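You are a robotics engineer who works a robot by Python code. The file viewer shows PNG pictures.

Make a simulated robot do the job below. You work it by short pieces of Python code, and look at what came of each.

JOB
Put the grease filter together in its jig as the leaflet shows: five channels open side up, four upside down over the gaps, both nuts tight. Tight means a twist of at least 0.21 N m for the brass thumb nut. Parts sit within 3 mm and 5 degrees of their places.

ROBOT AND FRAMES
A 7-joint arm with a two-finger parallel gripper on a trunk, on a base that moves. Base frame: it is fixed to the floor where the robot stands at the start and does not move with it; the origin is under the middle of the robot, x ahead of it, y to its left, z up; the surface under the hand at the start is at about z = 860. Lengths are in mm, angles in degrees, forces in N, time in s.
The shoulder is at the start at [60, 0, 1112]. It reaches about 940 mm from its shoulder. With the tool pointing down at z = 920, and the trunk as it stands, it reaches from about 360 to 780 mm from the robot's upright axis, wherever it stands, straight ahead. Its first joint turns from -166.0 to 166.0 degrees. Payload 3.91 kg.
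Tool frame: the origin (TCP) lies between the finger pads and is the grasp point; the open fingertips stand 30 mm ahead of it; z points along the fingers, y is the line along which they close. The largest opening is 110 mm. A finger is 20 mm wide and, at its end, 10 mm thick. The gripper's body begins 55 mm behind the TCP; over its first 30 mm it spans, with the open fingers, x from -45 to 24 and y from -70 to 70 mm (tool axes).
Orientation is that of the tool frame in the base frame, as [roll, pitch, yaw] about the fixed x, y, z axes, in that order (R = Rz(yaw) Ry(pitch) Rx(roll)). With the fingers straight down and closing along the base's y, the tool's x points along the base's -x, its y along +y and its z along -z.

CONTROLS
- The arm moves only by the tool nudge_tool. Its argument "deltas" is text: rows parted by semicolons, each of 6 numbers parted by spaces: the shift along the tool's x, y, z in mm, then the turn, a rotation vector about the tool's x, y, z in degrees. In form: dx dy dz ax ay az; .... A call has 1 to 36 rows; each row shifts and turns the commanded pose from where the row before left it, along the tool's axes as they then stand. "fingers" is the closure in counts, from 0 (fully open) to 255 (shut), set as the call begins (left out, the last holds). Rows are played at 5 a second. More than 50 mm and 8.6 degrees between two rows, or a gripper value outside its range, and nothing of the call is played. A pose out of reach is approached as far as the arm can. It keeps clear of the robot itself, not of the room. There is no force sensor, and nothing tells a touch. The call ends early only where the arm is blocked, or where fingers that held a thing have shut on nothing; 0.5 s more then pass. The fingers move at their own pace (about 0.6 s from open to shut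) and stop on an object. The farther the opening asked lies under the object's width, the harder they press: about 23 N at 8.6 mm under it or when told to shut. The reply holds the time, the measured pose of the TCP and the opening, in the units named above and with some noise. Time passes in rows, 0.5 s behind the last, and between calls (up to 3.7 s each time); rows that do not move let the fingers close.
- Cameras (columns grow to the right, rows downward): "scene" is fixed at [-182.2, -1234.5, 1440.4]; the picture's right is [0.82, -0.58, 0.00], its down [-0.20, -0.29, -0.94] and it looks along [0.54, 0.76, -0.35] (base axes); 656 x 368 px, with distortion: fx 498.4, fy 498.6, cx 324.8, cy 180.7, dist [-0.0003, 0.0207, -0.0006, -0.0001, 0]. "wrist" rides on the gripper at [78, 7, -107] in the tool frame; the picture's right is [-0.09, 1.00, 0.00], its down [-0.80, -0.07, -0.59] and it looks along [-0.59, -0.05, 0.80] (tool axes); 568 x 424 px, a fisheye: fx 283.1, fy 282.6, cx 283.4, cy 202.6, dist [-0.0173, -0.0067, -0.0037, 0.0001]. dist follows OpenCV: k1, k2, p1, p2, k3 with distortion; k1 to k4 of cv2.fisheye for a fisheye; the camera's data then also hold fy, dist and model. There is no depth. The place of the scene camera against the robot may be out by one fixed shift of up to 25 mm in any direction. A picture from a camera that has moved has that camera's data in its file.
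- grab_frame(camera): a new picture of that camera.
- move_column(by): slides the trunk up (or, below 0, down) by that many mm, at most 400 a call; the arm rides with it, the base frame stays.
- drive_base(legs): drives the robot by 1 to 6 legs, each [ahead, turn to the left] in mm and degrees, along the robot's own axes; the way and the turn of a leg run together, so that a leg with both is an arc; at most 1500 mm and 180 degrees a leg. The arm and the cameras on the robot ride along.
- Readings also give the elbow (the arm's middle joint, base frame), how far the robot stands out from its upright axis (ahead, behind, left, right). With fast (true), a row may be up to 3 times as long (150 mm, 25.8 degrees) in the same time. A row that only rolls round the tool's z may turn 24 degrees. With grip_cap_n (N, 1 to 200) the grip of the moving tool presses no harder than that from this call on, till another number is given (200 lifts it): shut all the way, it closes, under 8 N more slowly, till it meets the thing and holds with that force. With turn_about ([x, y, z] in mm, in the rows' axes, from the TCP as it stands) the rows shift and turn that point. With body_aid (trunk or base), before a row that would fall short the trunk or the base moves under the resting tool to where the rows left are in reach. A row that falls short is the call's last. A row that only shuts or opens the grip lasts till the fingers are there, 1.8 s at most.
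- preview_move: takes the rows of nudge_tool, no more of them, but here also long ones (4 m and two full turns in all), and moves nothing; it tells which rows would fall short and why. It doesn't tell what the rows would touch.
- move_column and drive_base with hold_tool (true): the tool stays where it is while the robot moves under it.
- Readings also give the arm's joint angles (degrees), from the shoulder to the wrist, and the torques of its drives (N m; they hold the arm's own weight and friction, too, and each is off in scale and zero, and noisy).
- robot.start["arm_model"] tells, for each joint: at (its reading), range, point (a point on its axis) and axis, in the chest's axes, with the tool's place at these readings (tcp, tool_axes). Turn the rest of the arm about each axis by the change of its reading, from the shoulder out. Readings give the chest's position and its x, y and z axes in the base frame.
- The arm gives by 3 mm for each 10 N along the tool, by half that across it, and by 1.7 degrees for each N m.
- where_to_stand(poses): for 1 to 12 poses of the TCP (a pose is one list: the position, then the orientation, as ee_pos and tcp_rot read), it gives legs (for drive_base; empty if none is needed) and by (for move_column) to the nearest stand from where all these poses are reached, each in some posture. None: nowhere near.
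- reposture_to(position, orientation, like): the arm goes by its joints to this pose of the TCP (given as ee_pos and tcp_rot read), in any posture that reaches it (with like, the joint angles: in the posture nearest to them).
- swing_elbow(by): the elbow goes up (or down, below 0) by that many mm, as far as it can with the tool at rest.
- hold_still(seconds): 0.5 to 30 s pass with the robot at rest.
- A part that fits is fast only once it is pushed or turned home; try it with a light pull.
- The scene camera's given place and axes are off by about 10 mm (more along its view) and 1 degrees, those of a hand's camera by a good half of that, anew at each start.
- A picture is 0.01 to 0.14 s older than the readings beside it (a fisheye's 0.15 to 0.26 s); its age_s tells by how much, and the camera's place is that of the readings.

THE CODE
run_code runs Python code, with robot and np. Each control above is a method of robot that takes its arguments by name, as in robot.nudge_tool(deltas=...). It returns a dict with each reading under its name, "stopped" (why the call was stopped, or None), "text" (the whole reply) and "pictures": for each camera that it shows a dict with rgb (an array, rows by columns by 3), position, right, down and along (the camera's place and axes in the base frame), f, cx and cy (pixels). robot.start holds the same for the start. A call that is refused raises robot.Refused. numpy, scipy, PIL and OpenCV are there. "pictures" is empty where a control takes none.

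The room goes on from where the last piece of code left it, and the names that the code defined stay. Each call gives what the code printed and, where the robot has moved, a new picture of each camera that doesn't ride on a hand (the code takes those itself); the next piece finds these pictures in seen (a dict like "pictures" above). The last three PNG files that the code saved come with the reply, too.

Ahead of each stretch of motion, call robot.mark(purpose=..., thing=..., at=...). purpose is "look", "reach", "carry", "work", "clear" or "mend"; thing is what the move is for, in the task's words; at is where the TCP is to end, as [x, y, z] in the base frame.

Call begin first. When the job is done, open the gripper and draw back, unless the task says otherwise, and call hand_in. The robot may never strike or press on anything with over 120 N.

Request:
begin()

```text
The code runs in /workdir/runs/start0.
clock: 0.0
ee_pos: [349.0, -217.5, 1167.0]
tcp_rot: [-180.0, 0.0, -180.0]
width: 109.9
joint angles: [28.8, -0.9, -8.0, 117.2, -0.1, 63.7, -36.7]
joint torques: [0.06, -9.21, -0.19, -7.2, 0.02, 0.0, 0.02]
elbow: [86.4, -18.2, 1492.9]
trunk travel left (down, up): [-557.0, 53.0]
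robot x, y, heading: [-0.3, 0.6, 0.4]
stands out: [406.0, 250.0, 258.0, 287.0]
chest position: [0.1, -0.5, 1111.6]
chest axes: [[1.0, 0.0, 0.0], [0.0, 1.0, 0.0], [0.0, 0.0, 1.0]]
at 0 s; pictures: scene
```

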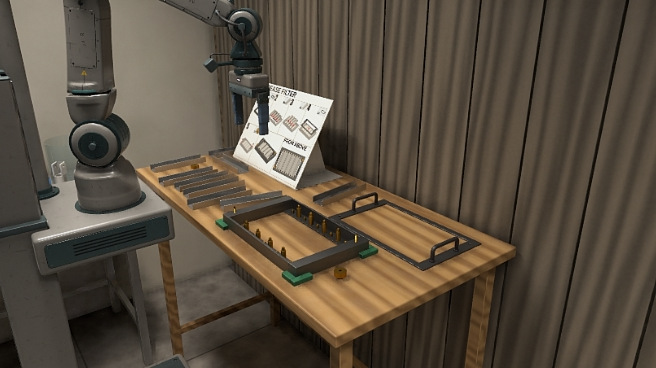

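```python
from PIL import Image
import cv2, json
print(robot.start.keys())
print(robot.start['arm_model'])
print(robot.start['text'])
s=robot.grab_frame(camera='scene'); w=robot.grab_frame(camera='wrist')
print(s['text']); print(w['text'])
S=s['pictures']['scene']; W=w['pictures']['wrist']
for P in (S,W): print({k:v for k,v in P.items() if k!='rgb'})
Image.fromarray(S['rgb']).resize((656*3,368*3),Image.LANCZOS).save('s.png')
Image.fromarray(W['rgb']).resize((568*3,424*3),Image.LANCZOS).save('w.png')
```

```text
dict_keys(['stopped', 'text', 'clock', 'ee_pos', 'tcp_rot', 'width', 'joint angles', 'joint torques', 'elbow', 'trunk travel left (down, up)', 'robot x, y, heading', 'stands out', 'chest position', 'chest axes', 'pictures', 'arm_model'])
{'at': [28.78, -0.94, -8.02, 117.23, -0.15, 63.7, -36.73], 'range': [[-164.0, 164.0], [-84.0, 118.0], [-147.0, 147.0], [2.0, 147.0], [-164.0, 164.0], [-115.0, 115.0], [-172.0, 172.0]], 'point': [[60.0, 0.0, -159.9], [60.0, 0.0, 0.1], [58.4, 0.9, 114.0], [84.8, -19.7, 380.6], [178.6, -89.8, 364.9], [349.7, -217.4, 259.4], [349.7, -217.4, 189.4]], 'axis': [[0.0, 0.0, -1.0], [0.4814, 0.8765, 0.0], [-0.0143, 0.0079, 0.9999], [0.5989, 0.8008, 0.0023], [0.7185, -0.5361, -0.4431], [0.598, 0.8015, 0.0], [0.0, 0.0, -1.0]], 'slides': [False, False, False, False, False, False, False], 'tcp': [349.7, -217.4, 54.4], 'tool_axes': [[-1.0, 0.0, 0.0], [0.0, 1.0, 0.0], [0.0, 0.0, -1.0]]}
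clock: 0.0
ee_pos: [349.0, -217.5, 1167.0]
tcp_rot: [-180.0, 0.0, -180.0]
width: 109.9
joint angles: [28.8, -0.9, -8.0, 117.2, -0.1, 63.7, -36.7]
joint torques: [0.06, -9.21, -0.19, -7.2, 0.02, 0.0, 0.02]
elbow: [86.4, -18.2, 1492.9]
trunk travel left (down, up): [-557.0, 53.0]
robot x, y, heading: [-0.3, 0.6, 0.4]
stands out: [406.0, 250.0, 258.0, 287.0]
chest position: [0.1, -0.5, 1111.6]
chest axes: [[1.0, 0.0, 0.0], [0.0, 1.0, 0.0], [0.0, 0.0, 1.0]]
taken
taken
{'position': array([ -182.2, -1234.5,  1440.4]), 'right': array([ 0.8166, -0.5772,  0.    ]), 'down': array([-0.202 , -0.2858, -0.9368]), 'along': array([ 0.5407,  0.7649, -0.35  ]), 'f': 498.4, 'cx': 324.8, 'cy': 180.7, 'fy': 498.6, 'dist': array([-0.0003,  0.0207, -0.0006, -0.0001,  0.    ]), 'model': 'radial', 'age_s': 0.018}
{'position': array([ 272.5, -210.2, 1273.2]), 'right': array([ 8.91e-02,  9.96e-01, -1.00e-04]), 'down': array([ 0.8016, -0.0716,  0.5935]), 'along': array([ 0.5912, -0.0529, -0.8048]), 'f': 283.1, 'cx': 283.4, 'cy': 202.6, 'fy': 282.6, 'dist': array([-0.0173, -0.0067, -0.0037,  0.0001]), 'model': 'fisheye', 'age_s': 0.173}
at 0 s; pictures: s.png, w.png
```

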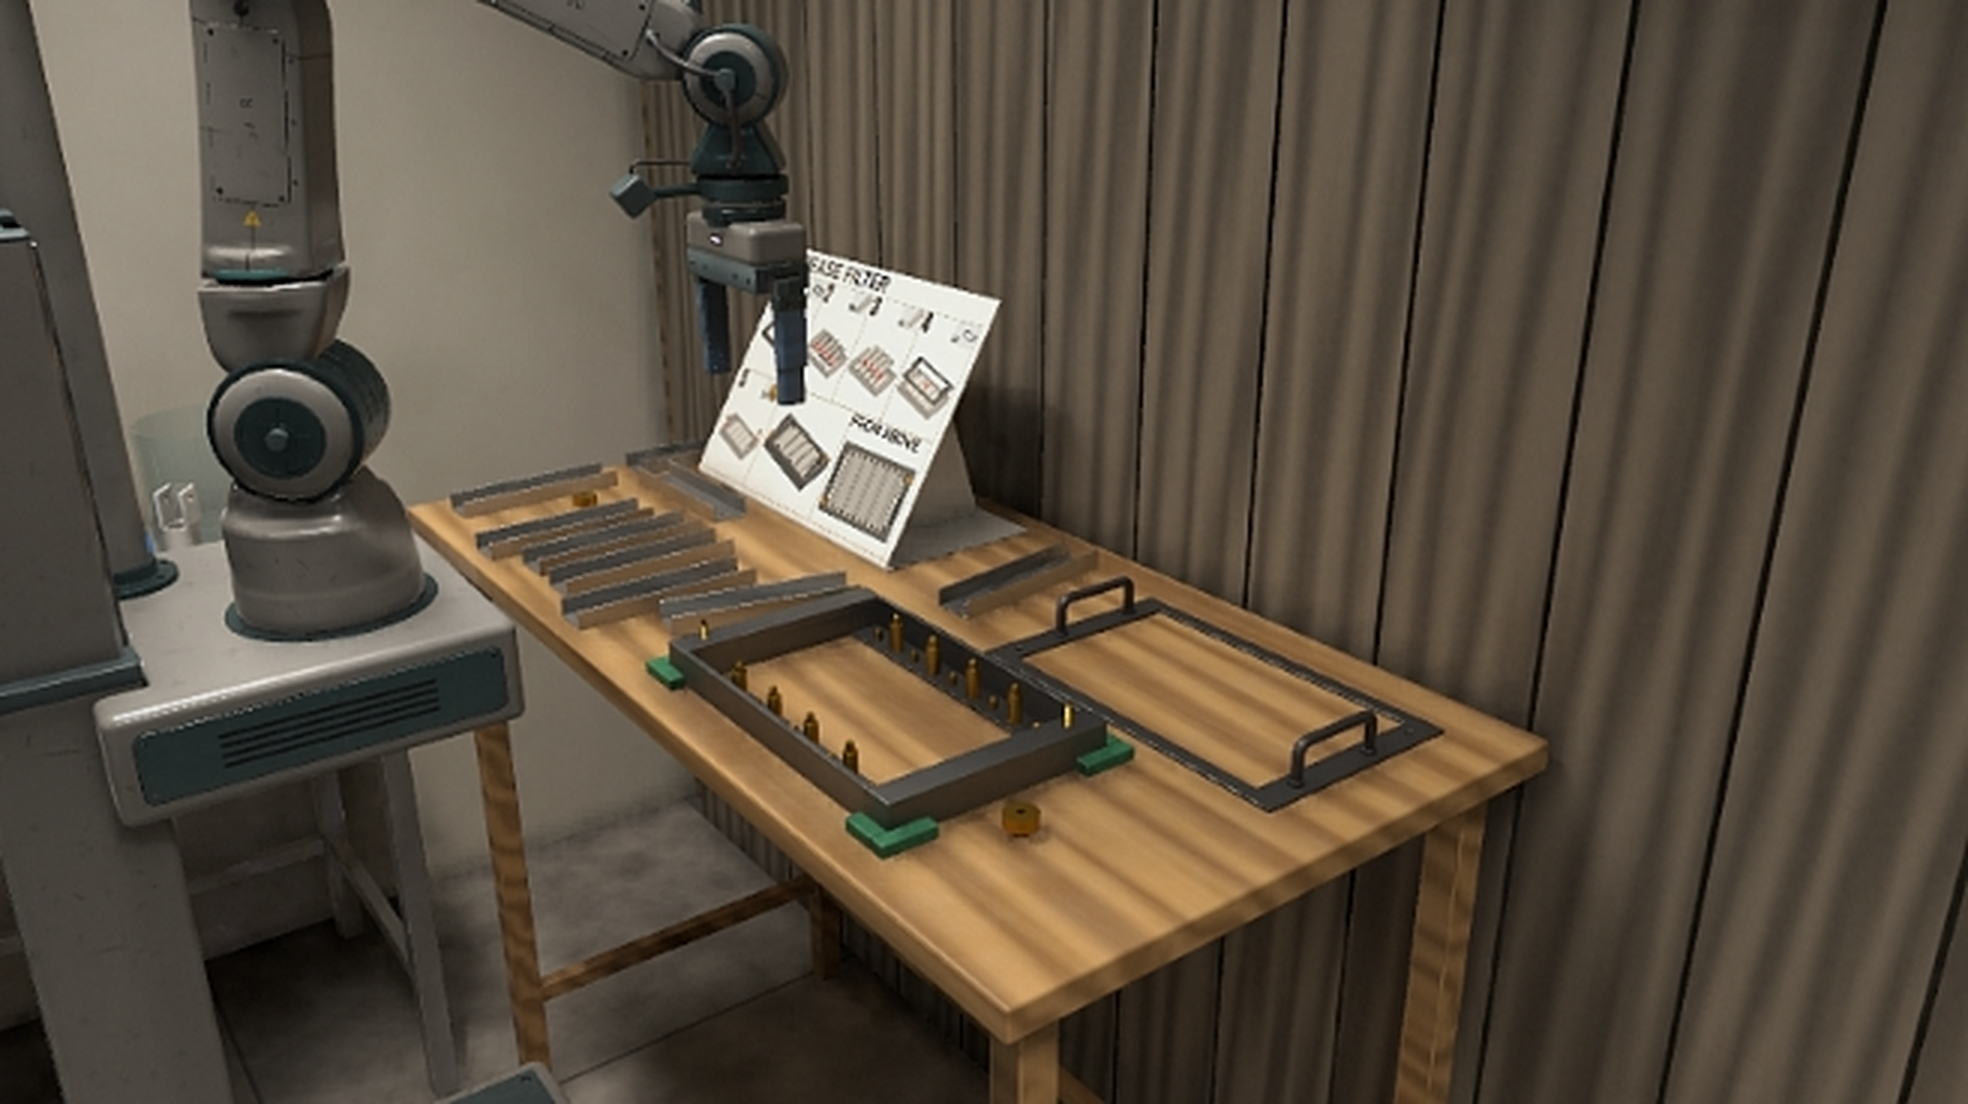

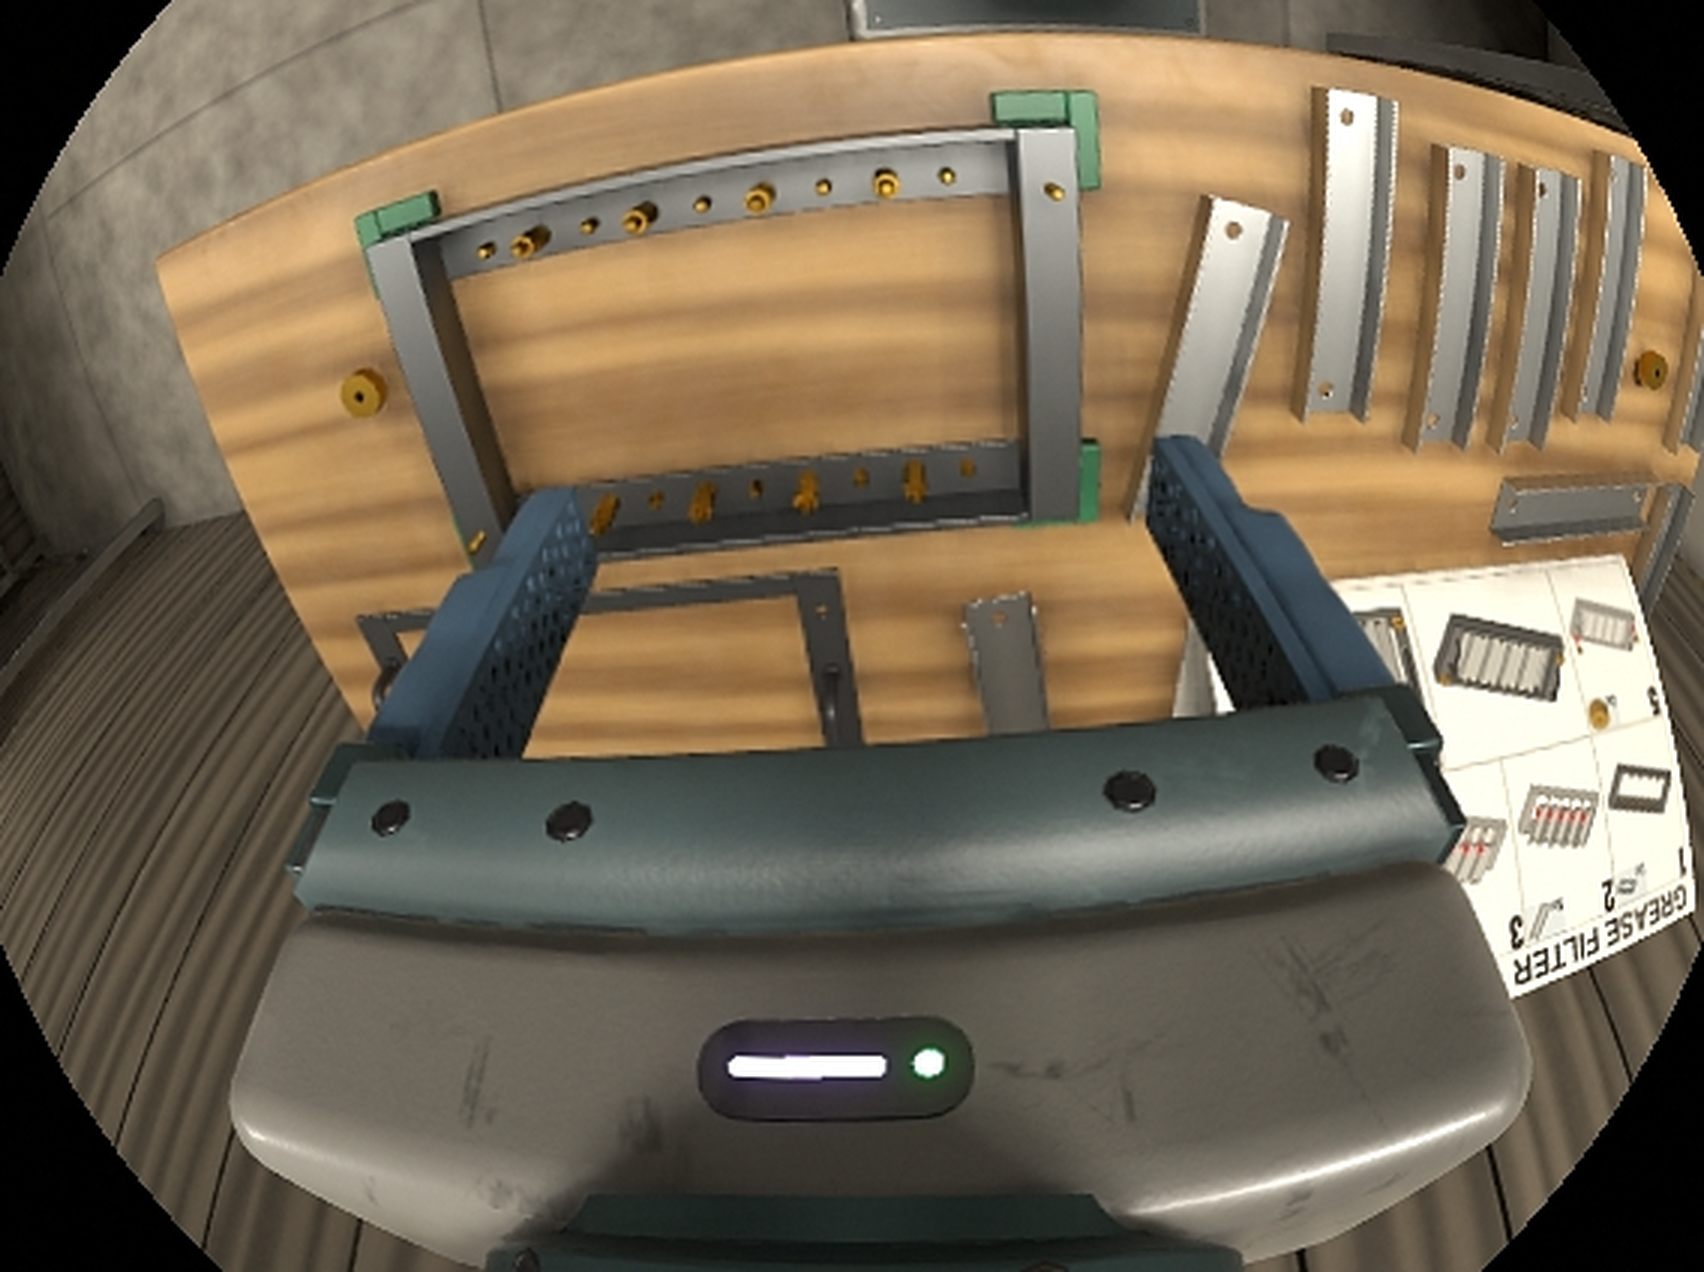

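```python
from scipy.spatial.transform import Rotation as Rot
from PIL import ImageDraw
def cam_R(P): 
    M=np.stack([P['right'],P['down'],P['along']],1); u,_,vt=np.linalg.svd(M); return u@vt
def proj(P,X):
    X=np.asarray(X,float); sh=X.shape[:-1]; X=X.reshape(-1,3)
    c=(X-P['position'])@cam_R(P); d=P['dist']
    if P['model']=='fisheye':
        r=np.hypot(c[:,0],c[:,1]); th=np.arctan2(r,c[:,2])
        td=th*(1+d[0]*th**2+d[1]*th**4+d[2]*th**6+d[3]*th**8)
        k=td/np.maximum(r,1e-9); x=c[:,0]*k; y=c[:,1]*k
    else:
        x0=c[:,0]/c[:,2]; y0=c[:,1]/c[:,2]; r2=x0**2+y0**2
        k=1+d[0]*r2+d[1]*r2**2+d[4]*r2**3
        x=x0*k+2*d[2]*x0*y0+d[3]*(r2+2*x0**2); y=y0*k+d[2]*(r2+2*y0**2)+2*d[3]*x0*y0
    return np.stack([P['f']*x+P['cx'],P['fy']*y+P['cy']],1).reshape(sh+(2,))
def ray(P,uv):
    uv=np.asarray(uv,float).reshape(-1,2); d=P['dist']
    x=(uv[:,0]-P['cx'])/P['f']; y=(uv[:,1]-P['cy'])/P['fy']
    if P['model']=='fisheye':
        td=np.hypot(x,y); th=td.copy()
        for i in range(20): th=td/(1+d[0]*th**2+d[1]*th**4+d[2]*th**6+d[3]*th**8)
        k=np.sin(th)/np.maximum(td,1e-9); c=np.stack([x*k,y*k,np.cos(th)],1)
    else:
        K=np.array([[P['f'],0,P['cx']],[0,P['fy'],P['cy']],[0,0,1]])
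        n=cv2.undistortPoints(uv.reshape(-1,1,2),K,np.array(d)).reshape(-1,2)
        c=np.c_[n,np.ones(len(n))]; c/=np.linalg.norm(c,axis=1)[:,None]
    return c@cam_R(P).T
def onz(P,uv,z):
    r=ray(P,uv); t=(z-P['position'][2])/r[:,2]; return np.squeeze(P['position']+r*t[:,None])
def grab(cam='wrist',n=4):
    ps=[robot.grab_frame(camera=cam)['pictures'][cam] for i in range(n)]
    P=dict(ps[-1]); P['rgb']=np.mean([p['rgb'].astype(np.float32) for p in ps],0)
    for k in ('position','right','down','along'): P[k]=np.mean([p[k] for p in ps],0)
    P['all']=[p['position'] for p in ps]
    return P
def u8(a): return np.clip(a,0,255).astype(np.uint8)
def crop(P,x0,y0,x1,y1,k,fn=None,gam=1.0):
    a=P['rgb'][y0:y1,x0:x1].astype(np.float32)
    a=255*(a/255)**gam
    im=Image.fromarray(u8(cv2.resize(a,None,fx=k,fy=k,interpolation=cv2.INTER_CUBIC)))
    if fn: im.save(fn)
    return im
def ortho(P,z,xr,yr,k=2,fn=None,grid=50,gam=1.0):
    # picture: up = +x, left = +y
    xs=xr[1]-(np.arange(int((xr[1]-xr[0])*k))+.5)/k; ys=yr[1]-(np.arange(int((yr[1]-yr[0])*k))+.5)/k
    X,Y=np.meshgrid(xs,ys,indexing='ij'); uv=proj(P,np.stack([X,Y,np.full_like(X,z)],-1)).astype(np.float32)
    a=cv2.remap(P['rgb'].astype(np.float32),uv[...,0],uv[...,1],cv2.INTER_CUBIC)
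    a=255*(np.clip(a,0,255)/255)**gam
    im=Image.fromarray(u8(a)); d=ImageDraw.Draw(im,'RGBA')
    if grid:
        for x in np.arange(np.ceil(xr[0]/grid)*grid,xr[1],grid):
            v=(xr[1]-x)*k; d.line([(0,v),(im.width,v)],fill=(0,255,255,70)); d.text((2,v),str(int(x)),fill=(0,255,255,255))
        for y in np.arange(np.ceil(yr[0]/grid)*grid,yr[1],grid):
            u=(yr[1]-y)*k; d.line([(u,0),(u,im.height)],fill=(0,255,255,70)); d.text((u+2,2),str(int(y)),fill=(0,255,255,255))
    if fn: im.save(fn)
    return im
S0=grab('scene',12); W0=grab('wrist',12)
print(W0['all'])
crop(S0,225,75,345,195,10,'a.png')
ortho(W0,860,(150,800),(-650,550),1.5,'b.png')
ortho(S0,860,(150,800),(-650,550),1.5,'c.png')
```

```text
[array([ 272.5, -210.2, 1273.2]), array([ 272.5, -210.2, 1273.2]), array([ 272.5, -210.2, 1273.2]), array([ 272.5, -210.2, 1273.2]), array([ 272.5, -210.2, 1273.2]), array([ 272.5, -210.2, 1273.2]), array([ 272.5, -210.2, 1273.2]), array([ 272.5, -210.2, 1273.2]), array([ 272.5, -210.2, 1273.2]), array([ 272.5, -210.2, 1273.2]), array([ 272.5, -210.2, 1273.2]), array([ 272.5, -210.2, 1273.2])]
at 0 s; pictures: a.png, b.png, c.png
```

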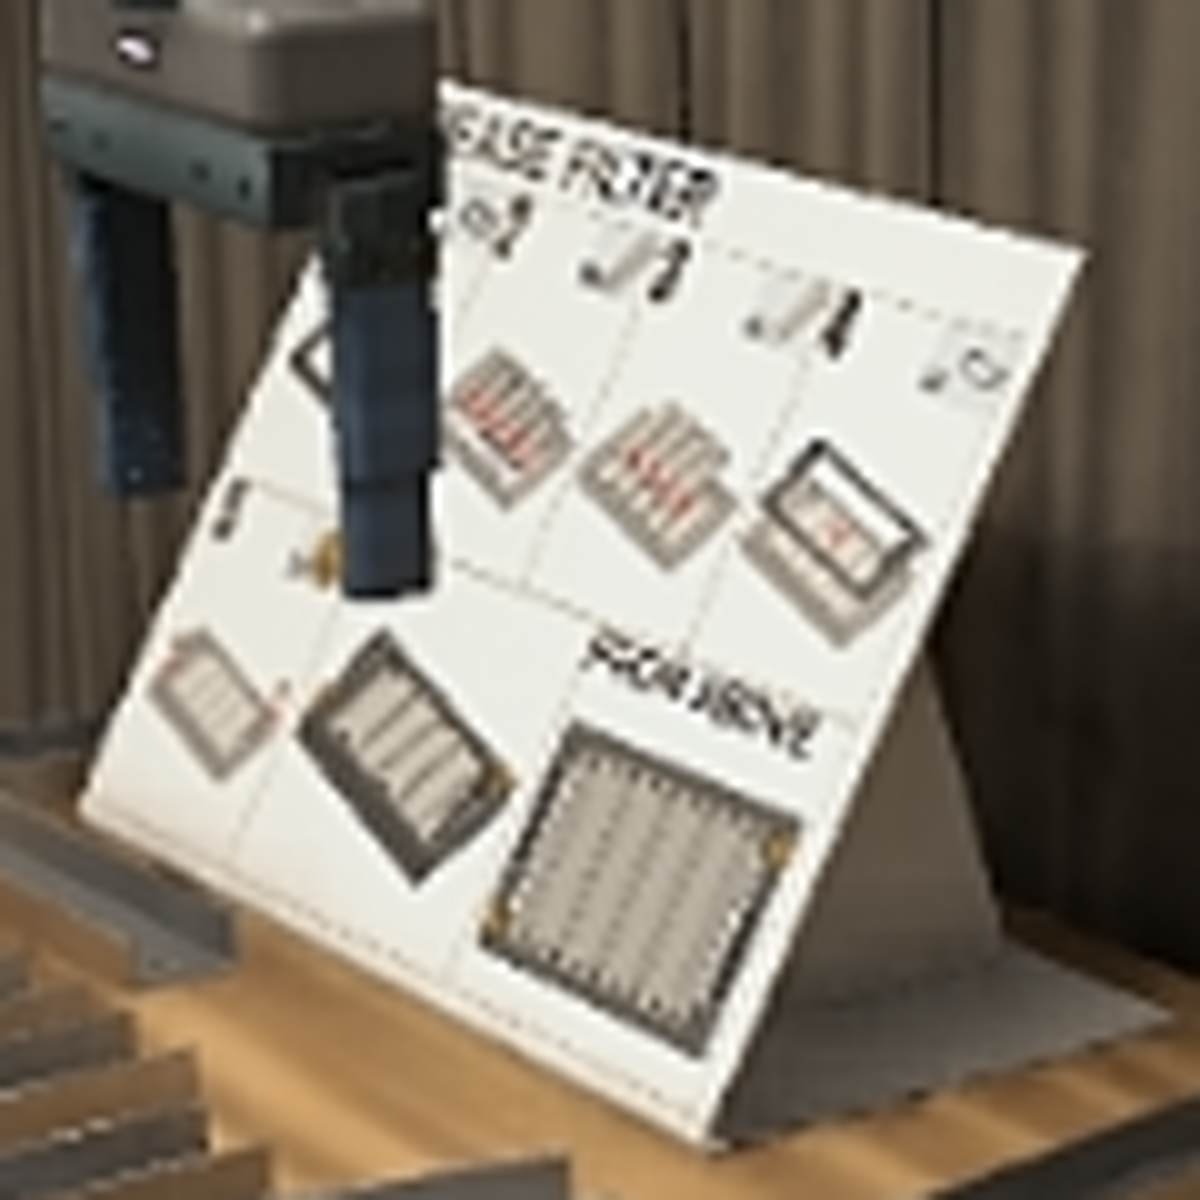

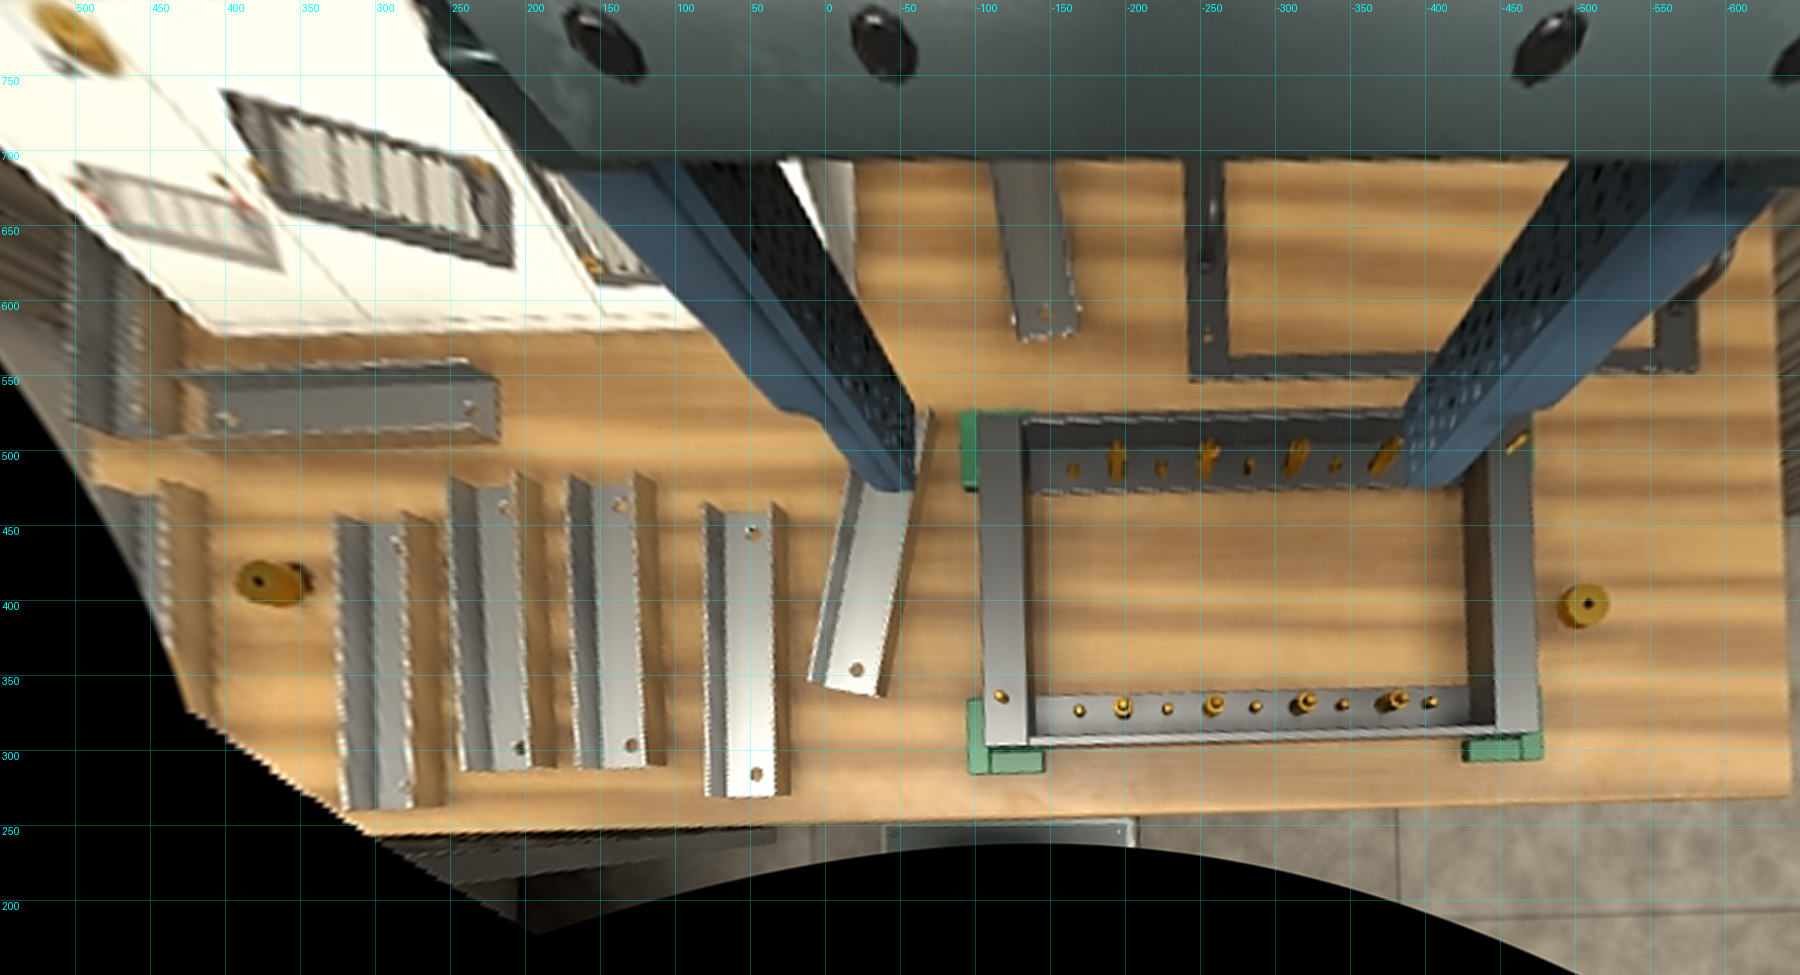

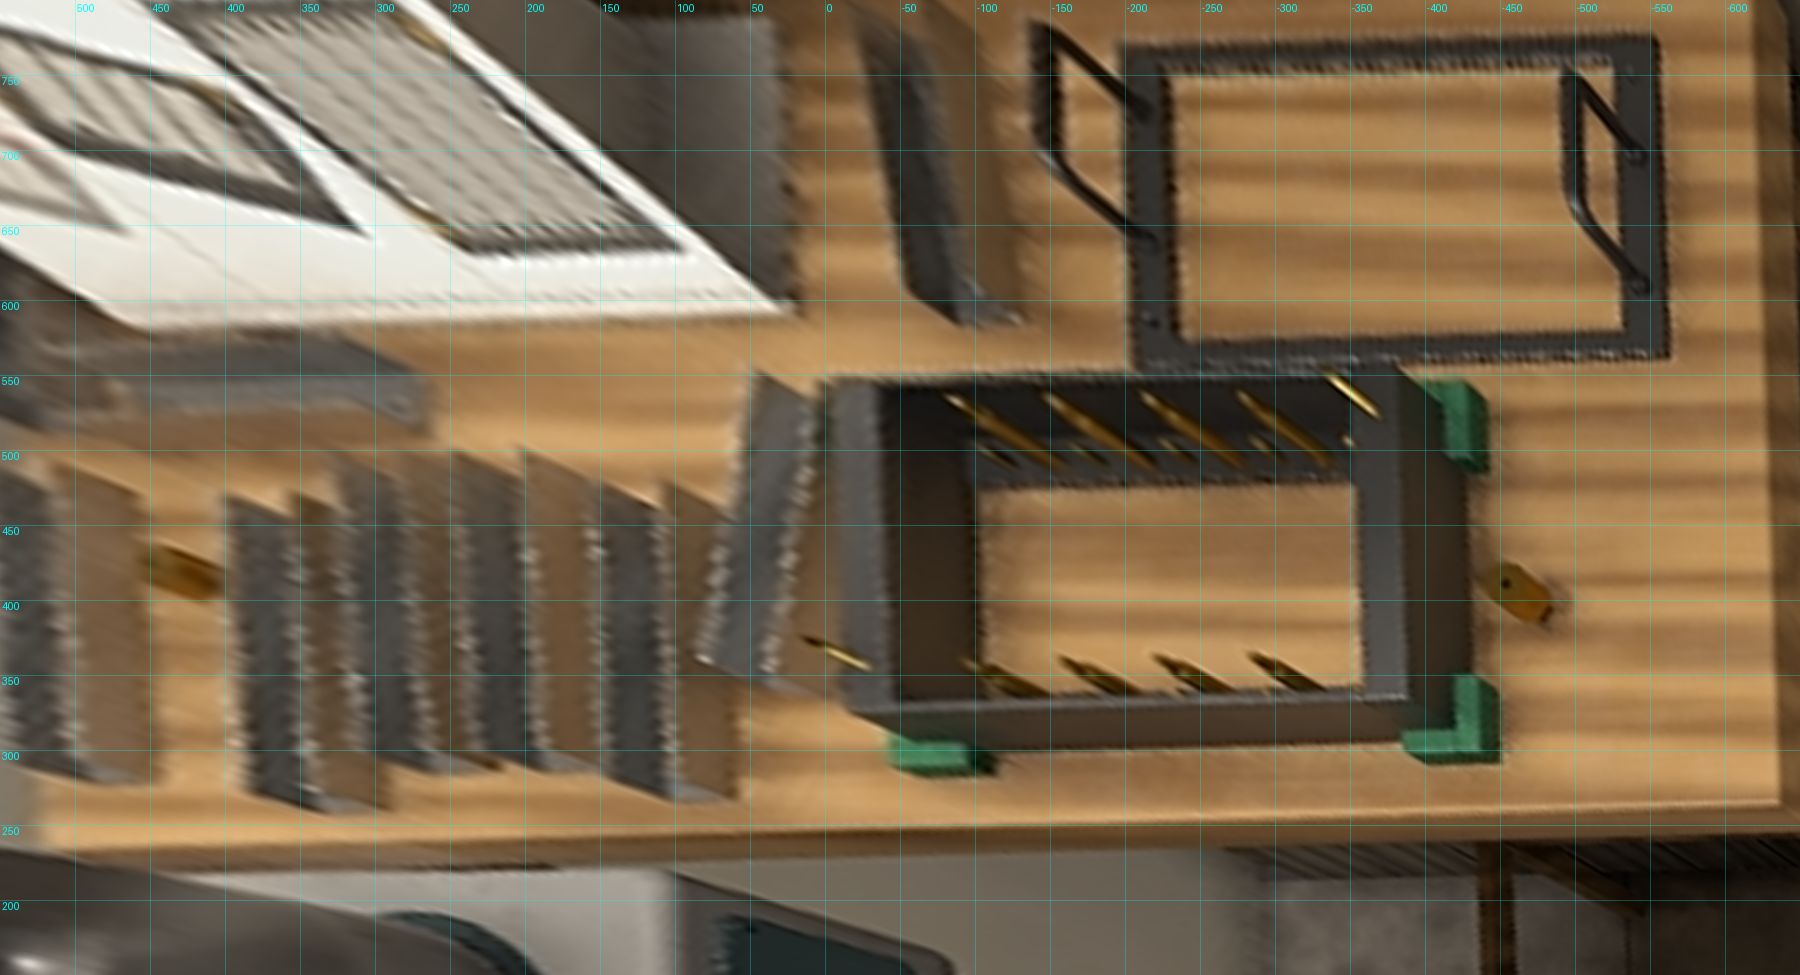

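```python
def overlay(P,box,k,pts=(),lines=(),fn=None,gam=1.0,ticks=10):
    x0,y0,x1,y1=box; im=crop(P,x0,y0,x1,y1,k,gam=gam); d=ImageDraw.Draw(im,'RGBA')
    f=lambda uv:((uv[0]-x0+.5)*k,(uv[1]-y0+.5)*k)
    if ticks:
        for u in range(-(-x0//ticks)*ticks,x1,ticks):
            a=f((u,0))[0]; d.line([(a,0),(a,8)],fill=(0,255,255,255)); d.text((a+2,8),str(u),fill=(0,255,255,255))
        for v in range(-(-y0//ticks)*ticks,y1,ticks):
            a=f((0,v))[1]; d.line([(0,a),(8,a)],fill=(0,255,255,255)); d.text((10,a-5),str(v),fill=(0,255,255,255))
    for p in pts:
        u,v=f(proj(P,p)); d.line([(u-4,v),(u+4,v)],fill=(255,0,0,255)); d.line([(u,v-4),(u,v+4)],fill=(255,0,0,255))
    for L in lines:
        L=np.asarray(L,float); Q=np.concatenate([np.linspace(L[i],L[i+1],10) for i in range(len(L)-1)])
        d.line([f(q) for q in proj(P,Q)],fill=(0,255,0,170))
    if fn: im.save(fn)
    return im
R0=np.diag([-1.,1,-1]); p0=np.array([349.7,-217.4,1166.2])
def finger_lines(p,R,w):
    L=[]
    for s in (-1,1):
        L.append([p+R@np.array(q) for q in [(10,s*w/2,-55),(10,s*w/2,30),(-10,s*w/2,30),(-10,s*w/2,-55)]])
        L.append([p+R@np.array(q) for q in [(10,s*w/2,30),(10,s*(w/2+10),30),(10,s*(w/2+10),0)]])
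    return L
overlay(W0,(100,120,480,280),5,lines=finger_lines(p0,R0,110),fn='a.png',gam=0.7)
overlay(W0,(110,20,380,200),7,fn='b.png')
overlay(S0,(205,170,495,295),6,fn='c.png',gam=0.7)
print(R0.T@cam_R(W0), R0.T@(W0['position']-p0))
print(robot.grab_frame(camera='wrist').keys())
```

```text
[[-8.90620279e-02 -8.01612069e-01 -5.91173449e-01]
 [ 9.96026078e-01 -7.16259801e-02 -5.29317620e-02]
 [ 8.73615367e-05 -5.93538382e-01  8.04805680e-01]] [  77.2    7.2 -107. ]
dict_keys(['stopped', 'text', 'taken', 'pictures'])
at 0 s; pictures: a.png, b.png, c.png
```

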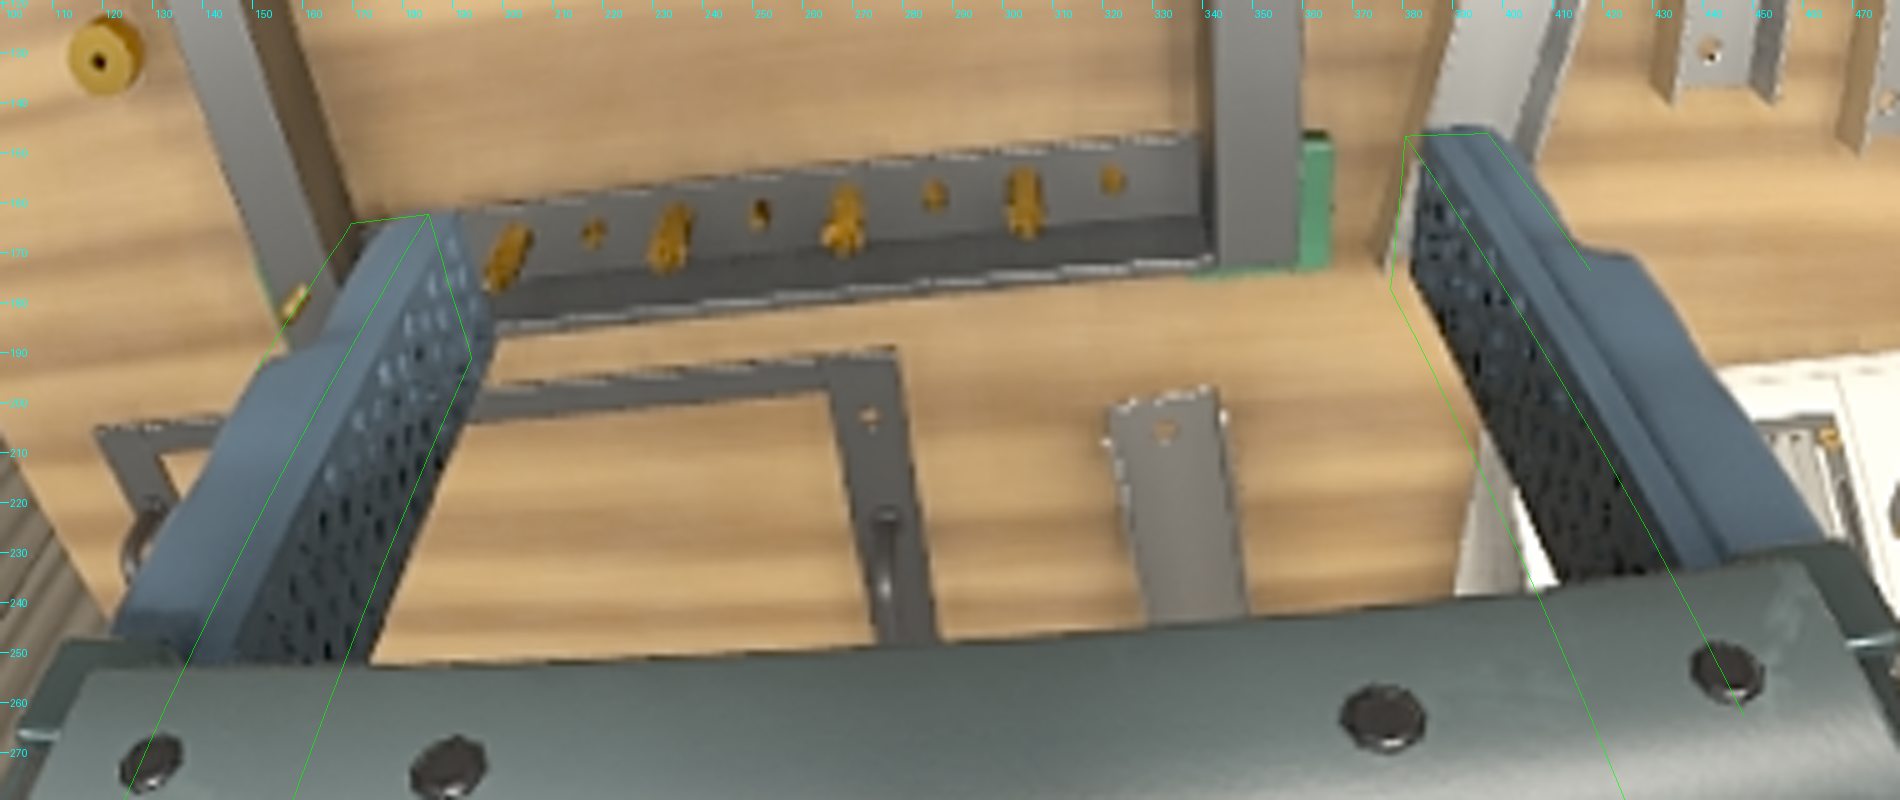

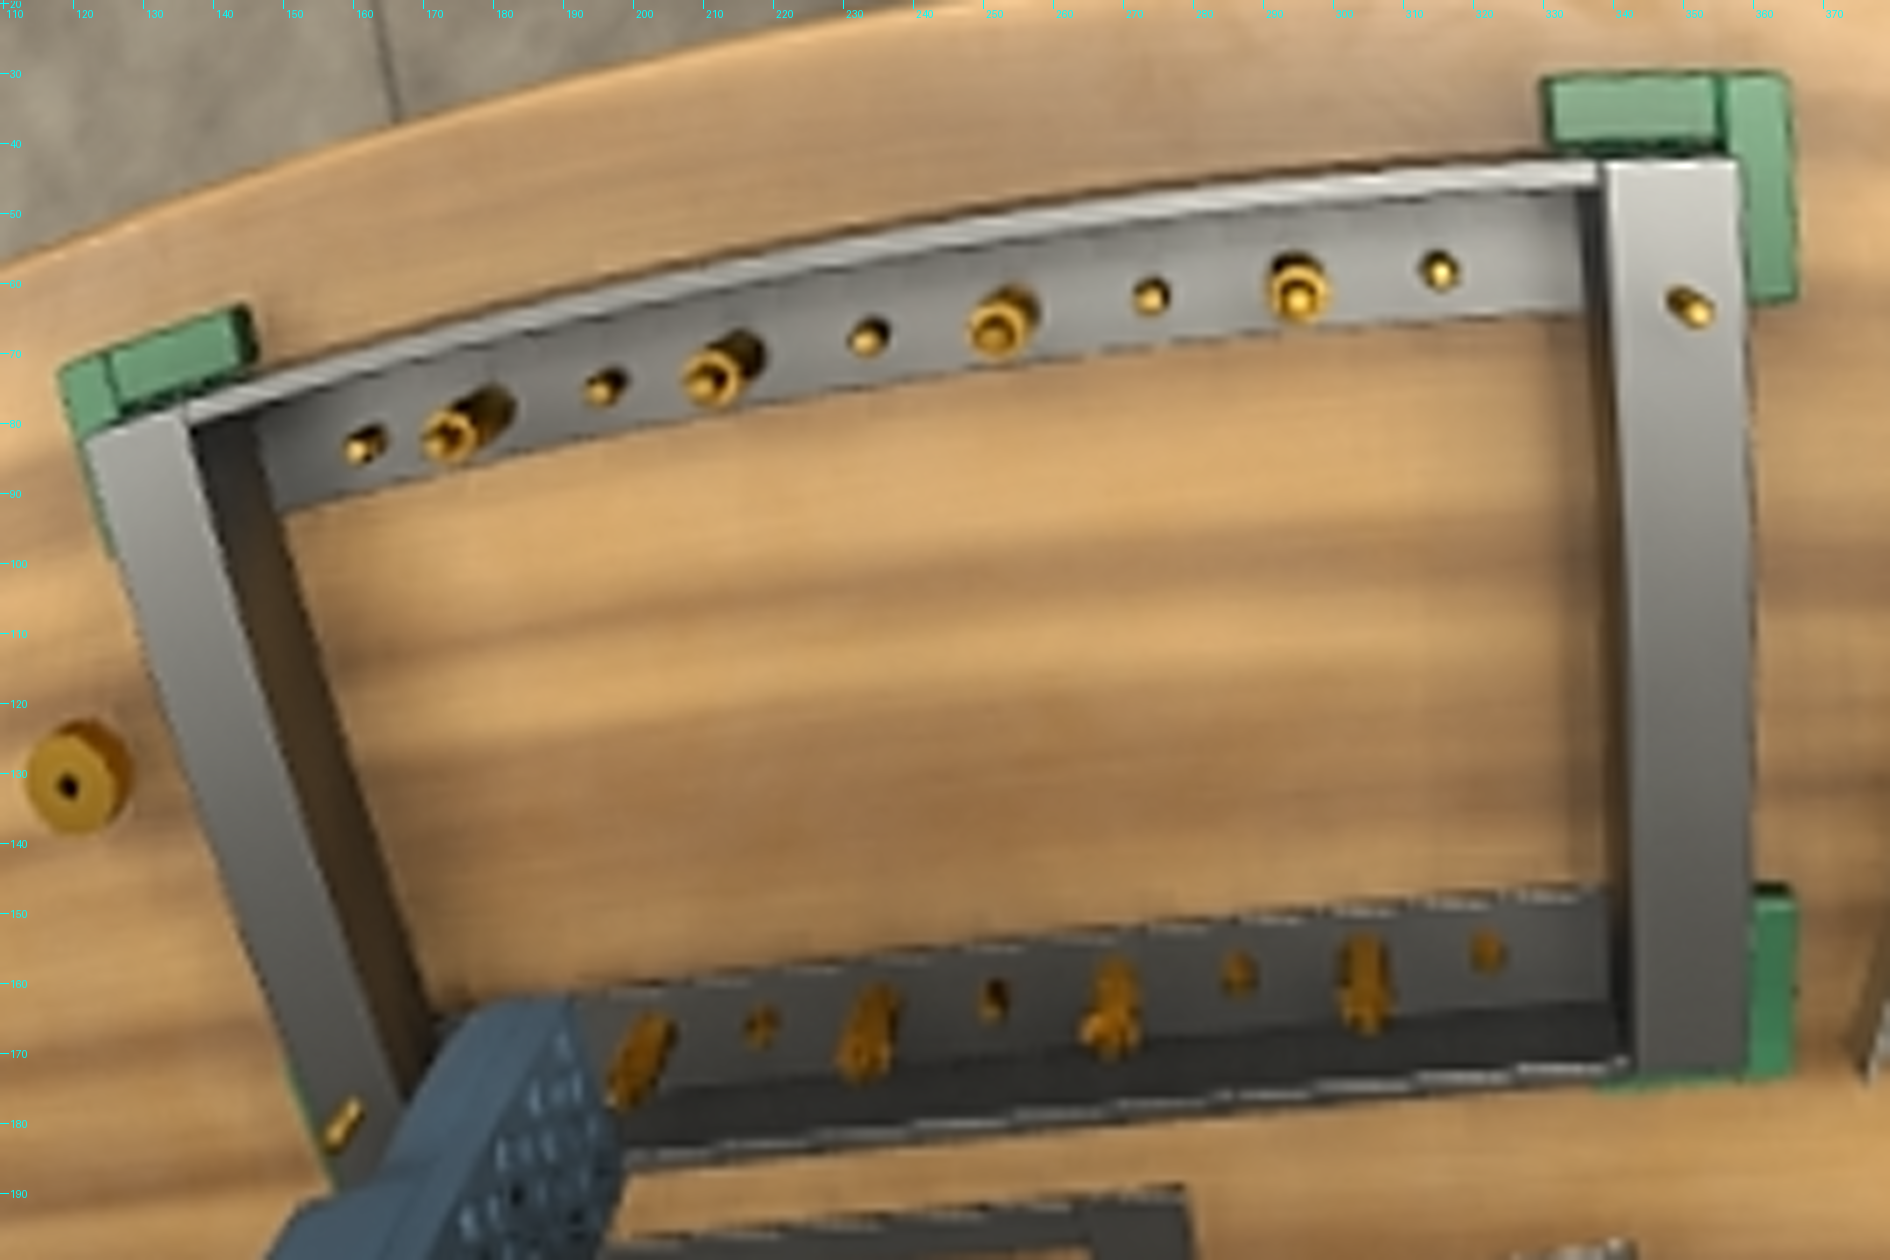

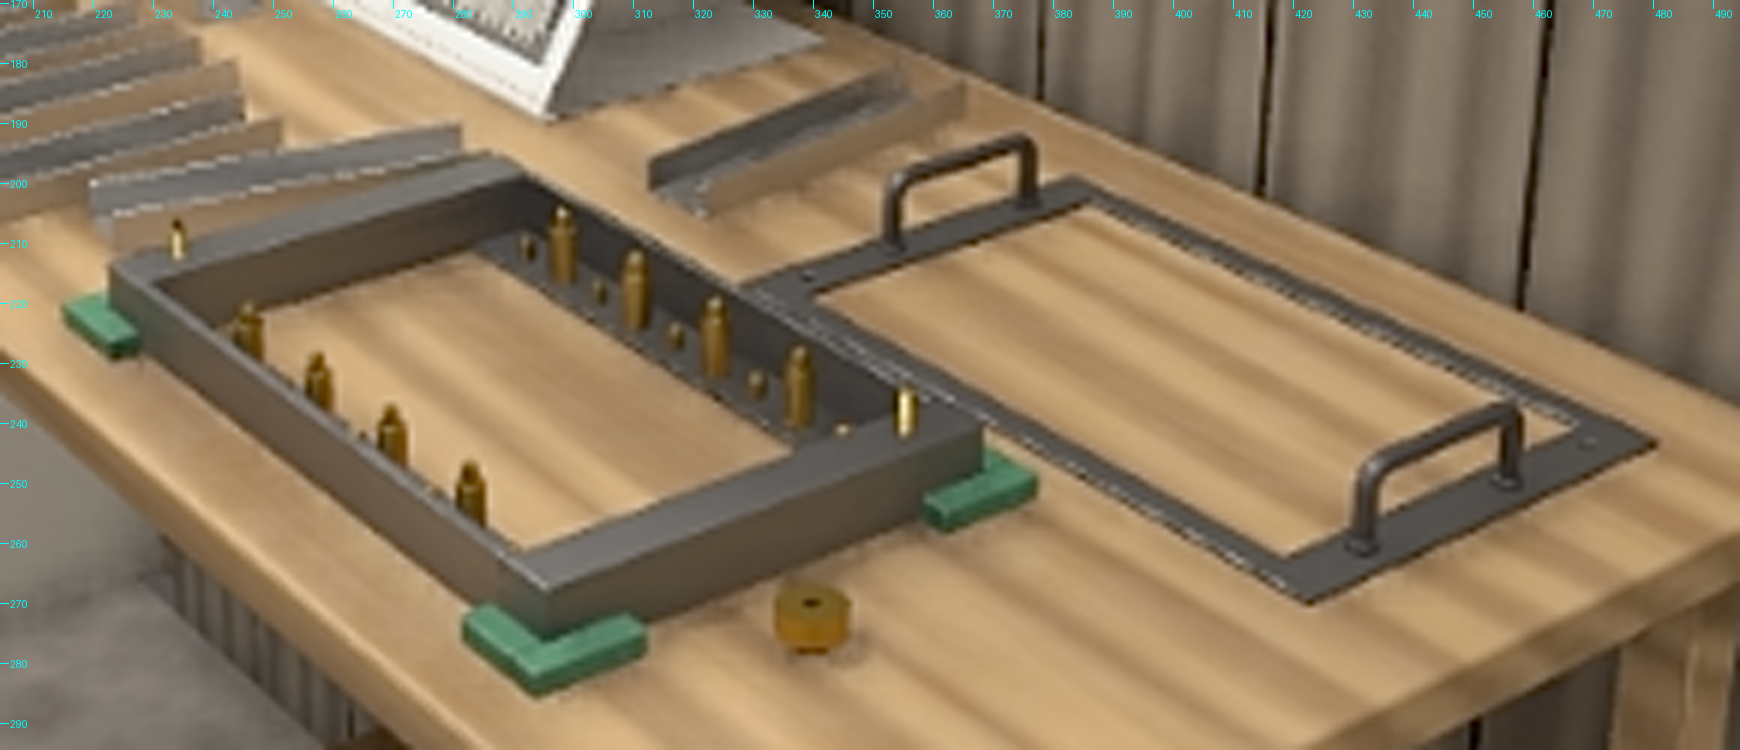

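```python
from scipy.spatial.transform import Slerp
def Rz(a): return Rot.from_euler('z',a,degrees=True).as_matrix()
def Ry(a): return Rot.from_euler('y',a,degrees=True).as_matrix()
def Rx(a): return Rot.from_euler('x',a,degrees=True).as_matrix()
def RT(yaw,tilt=0): # tilt>0: fingers point towards the heading 'yaw'
    return Rz(yaw)@Ry(-tilt)@R0
A=lambda *a: np.array(a,float)
cmd={'p':p0.copy(),'R':R0.copy()}
LOG=[]; PICS={'W0':W0,'S0':S0}
W0['tp']=np.array(robot.start['ee_pos']); W0['tR']=R0.copy(); W0['cp']=p0.copy(); W0['cR']=R0.copy(); W0['w']=110
def cnt(w): return int(np.clip(round(255*(1-w/110)),0,255))
def plan(wps,v=42,w=7.8,sm=1.5,start=None):
    p,R=(cmd['p'],cmd['R']) if start is None else start
    Ps=[p];Rs=[R];T=[0]
    for wp in wps:
        q=np.array(wp[0],float);Q=wp[1]; vv=wp[2] if len(wp)>2 else v
        t=max(np.linalg.norm(q-Ps[-1])/vv,np.degrees(Rot.from_matrix(Rs[-1].T@Q).magnitude())/w,1e-3)
        Ps.append(q);Rs.append(Q);T.append(T[-1]+t)
    Ps=np.array(Ps);T=np.array(T);sl=Slerp(T,Rot.from_matrix(np.array(Rs)))
    n=int(np.ceil(T[-1]+sm-1e-6)); out=[]
    for i in range(1,n+1):
        t=i*(T[-1]+sm)/n; ts=np.clip(np.linspace(t-sm,t,15),0,T[-1])
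        out.append((np.array([np.interp(ts,T,Ps[:,k]).mean() for k in range(3)]),sl(ts).mean().as_matrix()))
    return out
def rows_of(path,start=None):
    p,R=(cmd['p'],cmd['R']) if start is None else start; rows=[]
    for q,Q in path:
        rows.append(np.r_[R.T@(q-p),Rot.from_matrix(R.T@Q).as_rotvec(degrees=True)]); p,R=q,Q
    return '; '.join(' '.join('%.3f'%x for x in r) for r in rows)
def meas(r): return np.array(r['ee_pos'],float),Rot.from_euler('xyz',r['tcp_rot'],degrees=True).as_matrix()
def report(r):
    p,R=meas(r)
    print('t',r['clock'],'pos',p,'err',np.round(p-cmd['p'],1),'roterr',np.round(Rot.from_matrix(R@cmd['R'].T).as_rotvec(degrees=True),2),'w',r['width'],'stop',r['stopped'])
    print('   q',r['joint angles'],'tau',r['joint torques'],'elbow',r['elbow'],'chest z',r['chest position'][2])
def play(path,wd=None,quiet=False,**kw):
    global last
    assert len(path)<=36,len(path)
    if wd is not None: kw['fingers']=cnt(wd)
    r=robot.nudge_tool(deltas=rows_of(path),**kw); last=r
    cmd['p'],cmd['R']=path[-1][0].copy(),path[-1][1].copy()
    LOG.append(({k:v for k,v in r.items() if k!='pictures'},cmd['p'].copy(),cmd['R'].copy()))
    if not quiet: report(r)
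    if r['stopped']: print(r['text']); raise RuntimeError('stopped')
    return r
def go(wps,wd=None,v=42,w=7.8,sm=1.5,**kw): return play(plan(wps,v,w,sm),wd,**kw)
def prev(wps,**k):
    path=plan(wps,**k); print(len(path),robot.preview_move(deltas=rows_of(path))['text'])
def snap(name,n=6):
    P=grab('wrist',n); P['tp'],P['tR']=meas(last); P['cp']=cmd['p'].copy(); P['cR']=cmd['R'].copy(); P['w']=last['width']; PICS[name]=P; return P
prev([(A(385,-140,1040),RT(-6)),(A(431,-39,960),RT(-13)),(A(431,-39,895),RT(-13))])
robot.mark(purpose='reach',thing='first channel',at=[431,-39,897])
r=go([(A(390,-135,1035),RT(-6))],wd=72)
print(r['text'], r['pictures'].keys())
W1=snap('W1'); print(W1['position'],W1['tR'].T@(W1['position']-W1['tp']),W1['cR'].T@(W1['position']-W1['cp']))
overlay(W1,(0,0,568,260),3,fn='a.png',ticks=20)
```

```text
10 every row is in reach
t 1.7 pos [ 389.2 -134.9 1034.8] err [-0.8  0.1 -0.2] roterr [-0.21 -0.08  0.1 ] w 72.0 stop None
   q [20.4, 9.2, -2.0, 130.1, 0.4, 40.6, -16.8] tau [0.09, -11.52, -0.24, -5.93, -0.05, 0.09, 0.04] elbow [153.0, -37.9, 1481.2] chest z 1111.6
clock: 1.7
ee_pos: [389.2, -134.9, 1034.8]
tcp_rot: [-179.8, 0.1, 174.1]
width: 72.0
joint angles: [20.4, 9.2, -2.0, 130.1, 0.4, 40.6, -16.8]
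joint torques: [0.09, -11.52, -0.24, -5.93, -0.05, 0.09, 0.04]
elbow: [153.0, -37.9, 1481.2]
joints allow a turn about the tool's z of: [250.0, -160.0]
trunk travel left (down, up): [-557.0, 53.0]
robot x, y, heading: [-0.3, 0.6, 0.4]
stands out: [447.0, 250.0, 258.0, 258.0]
chest position: [0.2, -0.4, 1111.6]
chest axes: [[1.0, 0.0, -0.0001], [0.0, 1.0, -0.0001], [0.0001, 0.0001, 1.0]] dict_keys([])
[ 313.4 -119.4 1141.7] [  76.80506499    7.25255379 -107.06018147] [  77.81102121    7.50766128 -106.7       ]
at 2 s; pictures: scene, a.png
```

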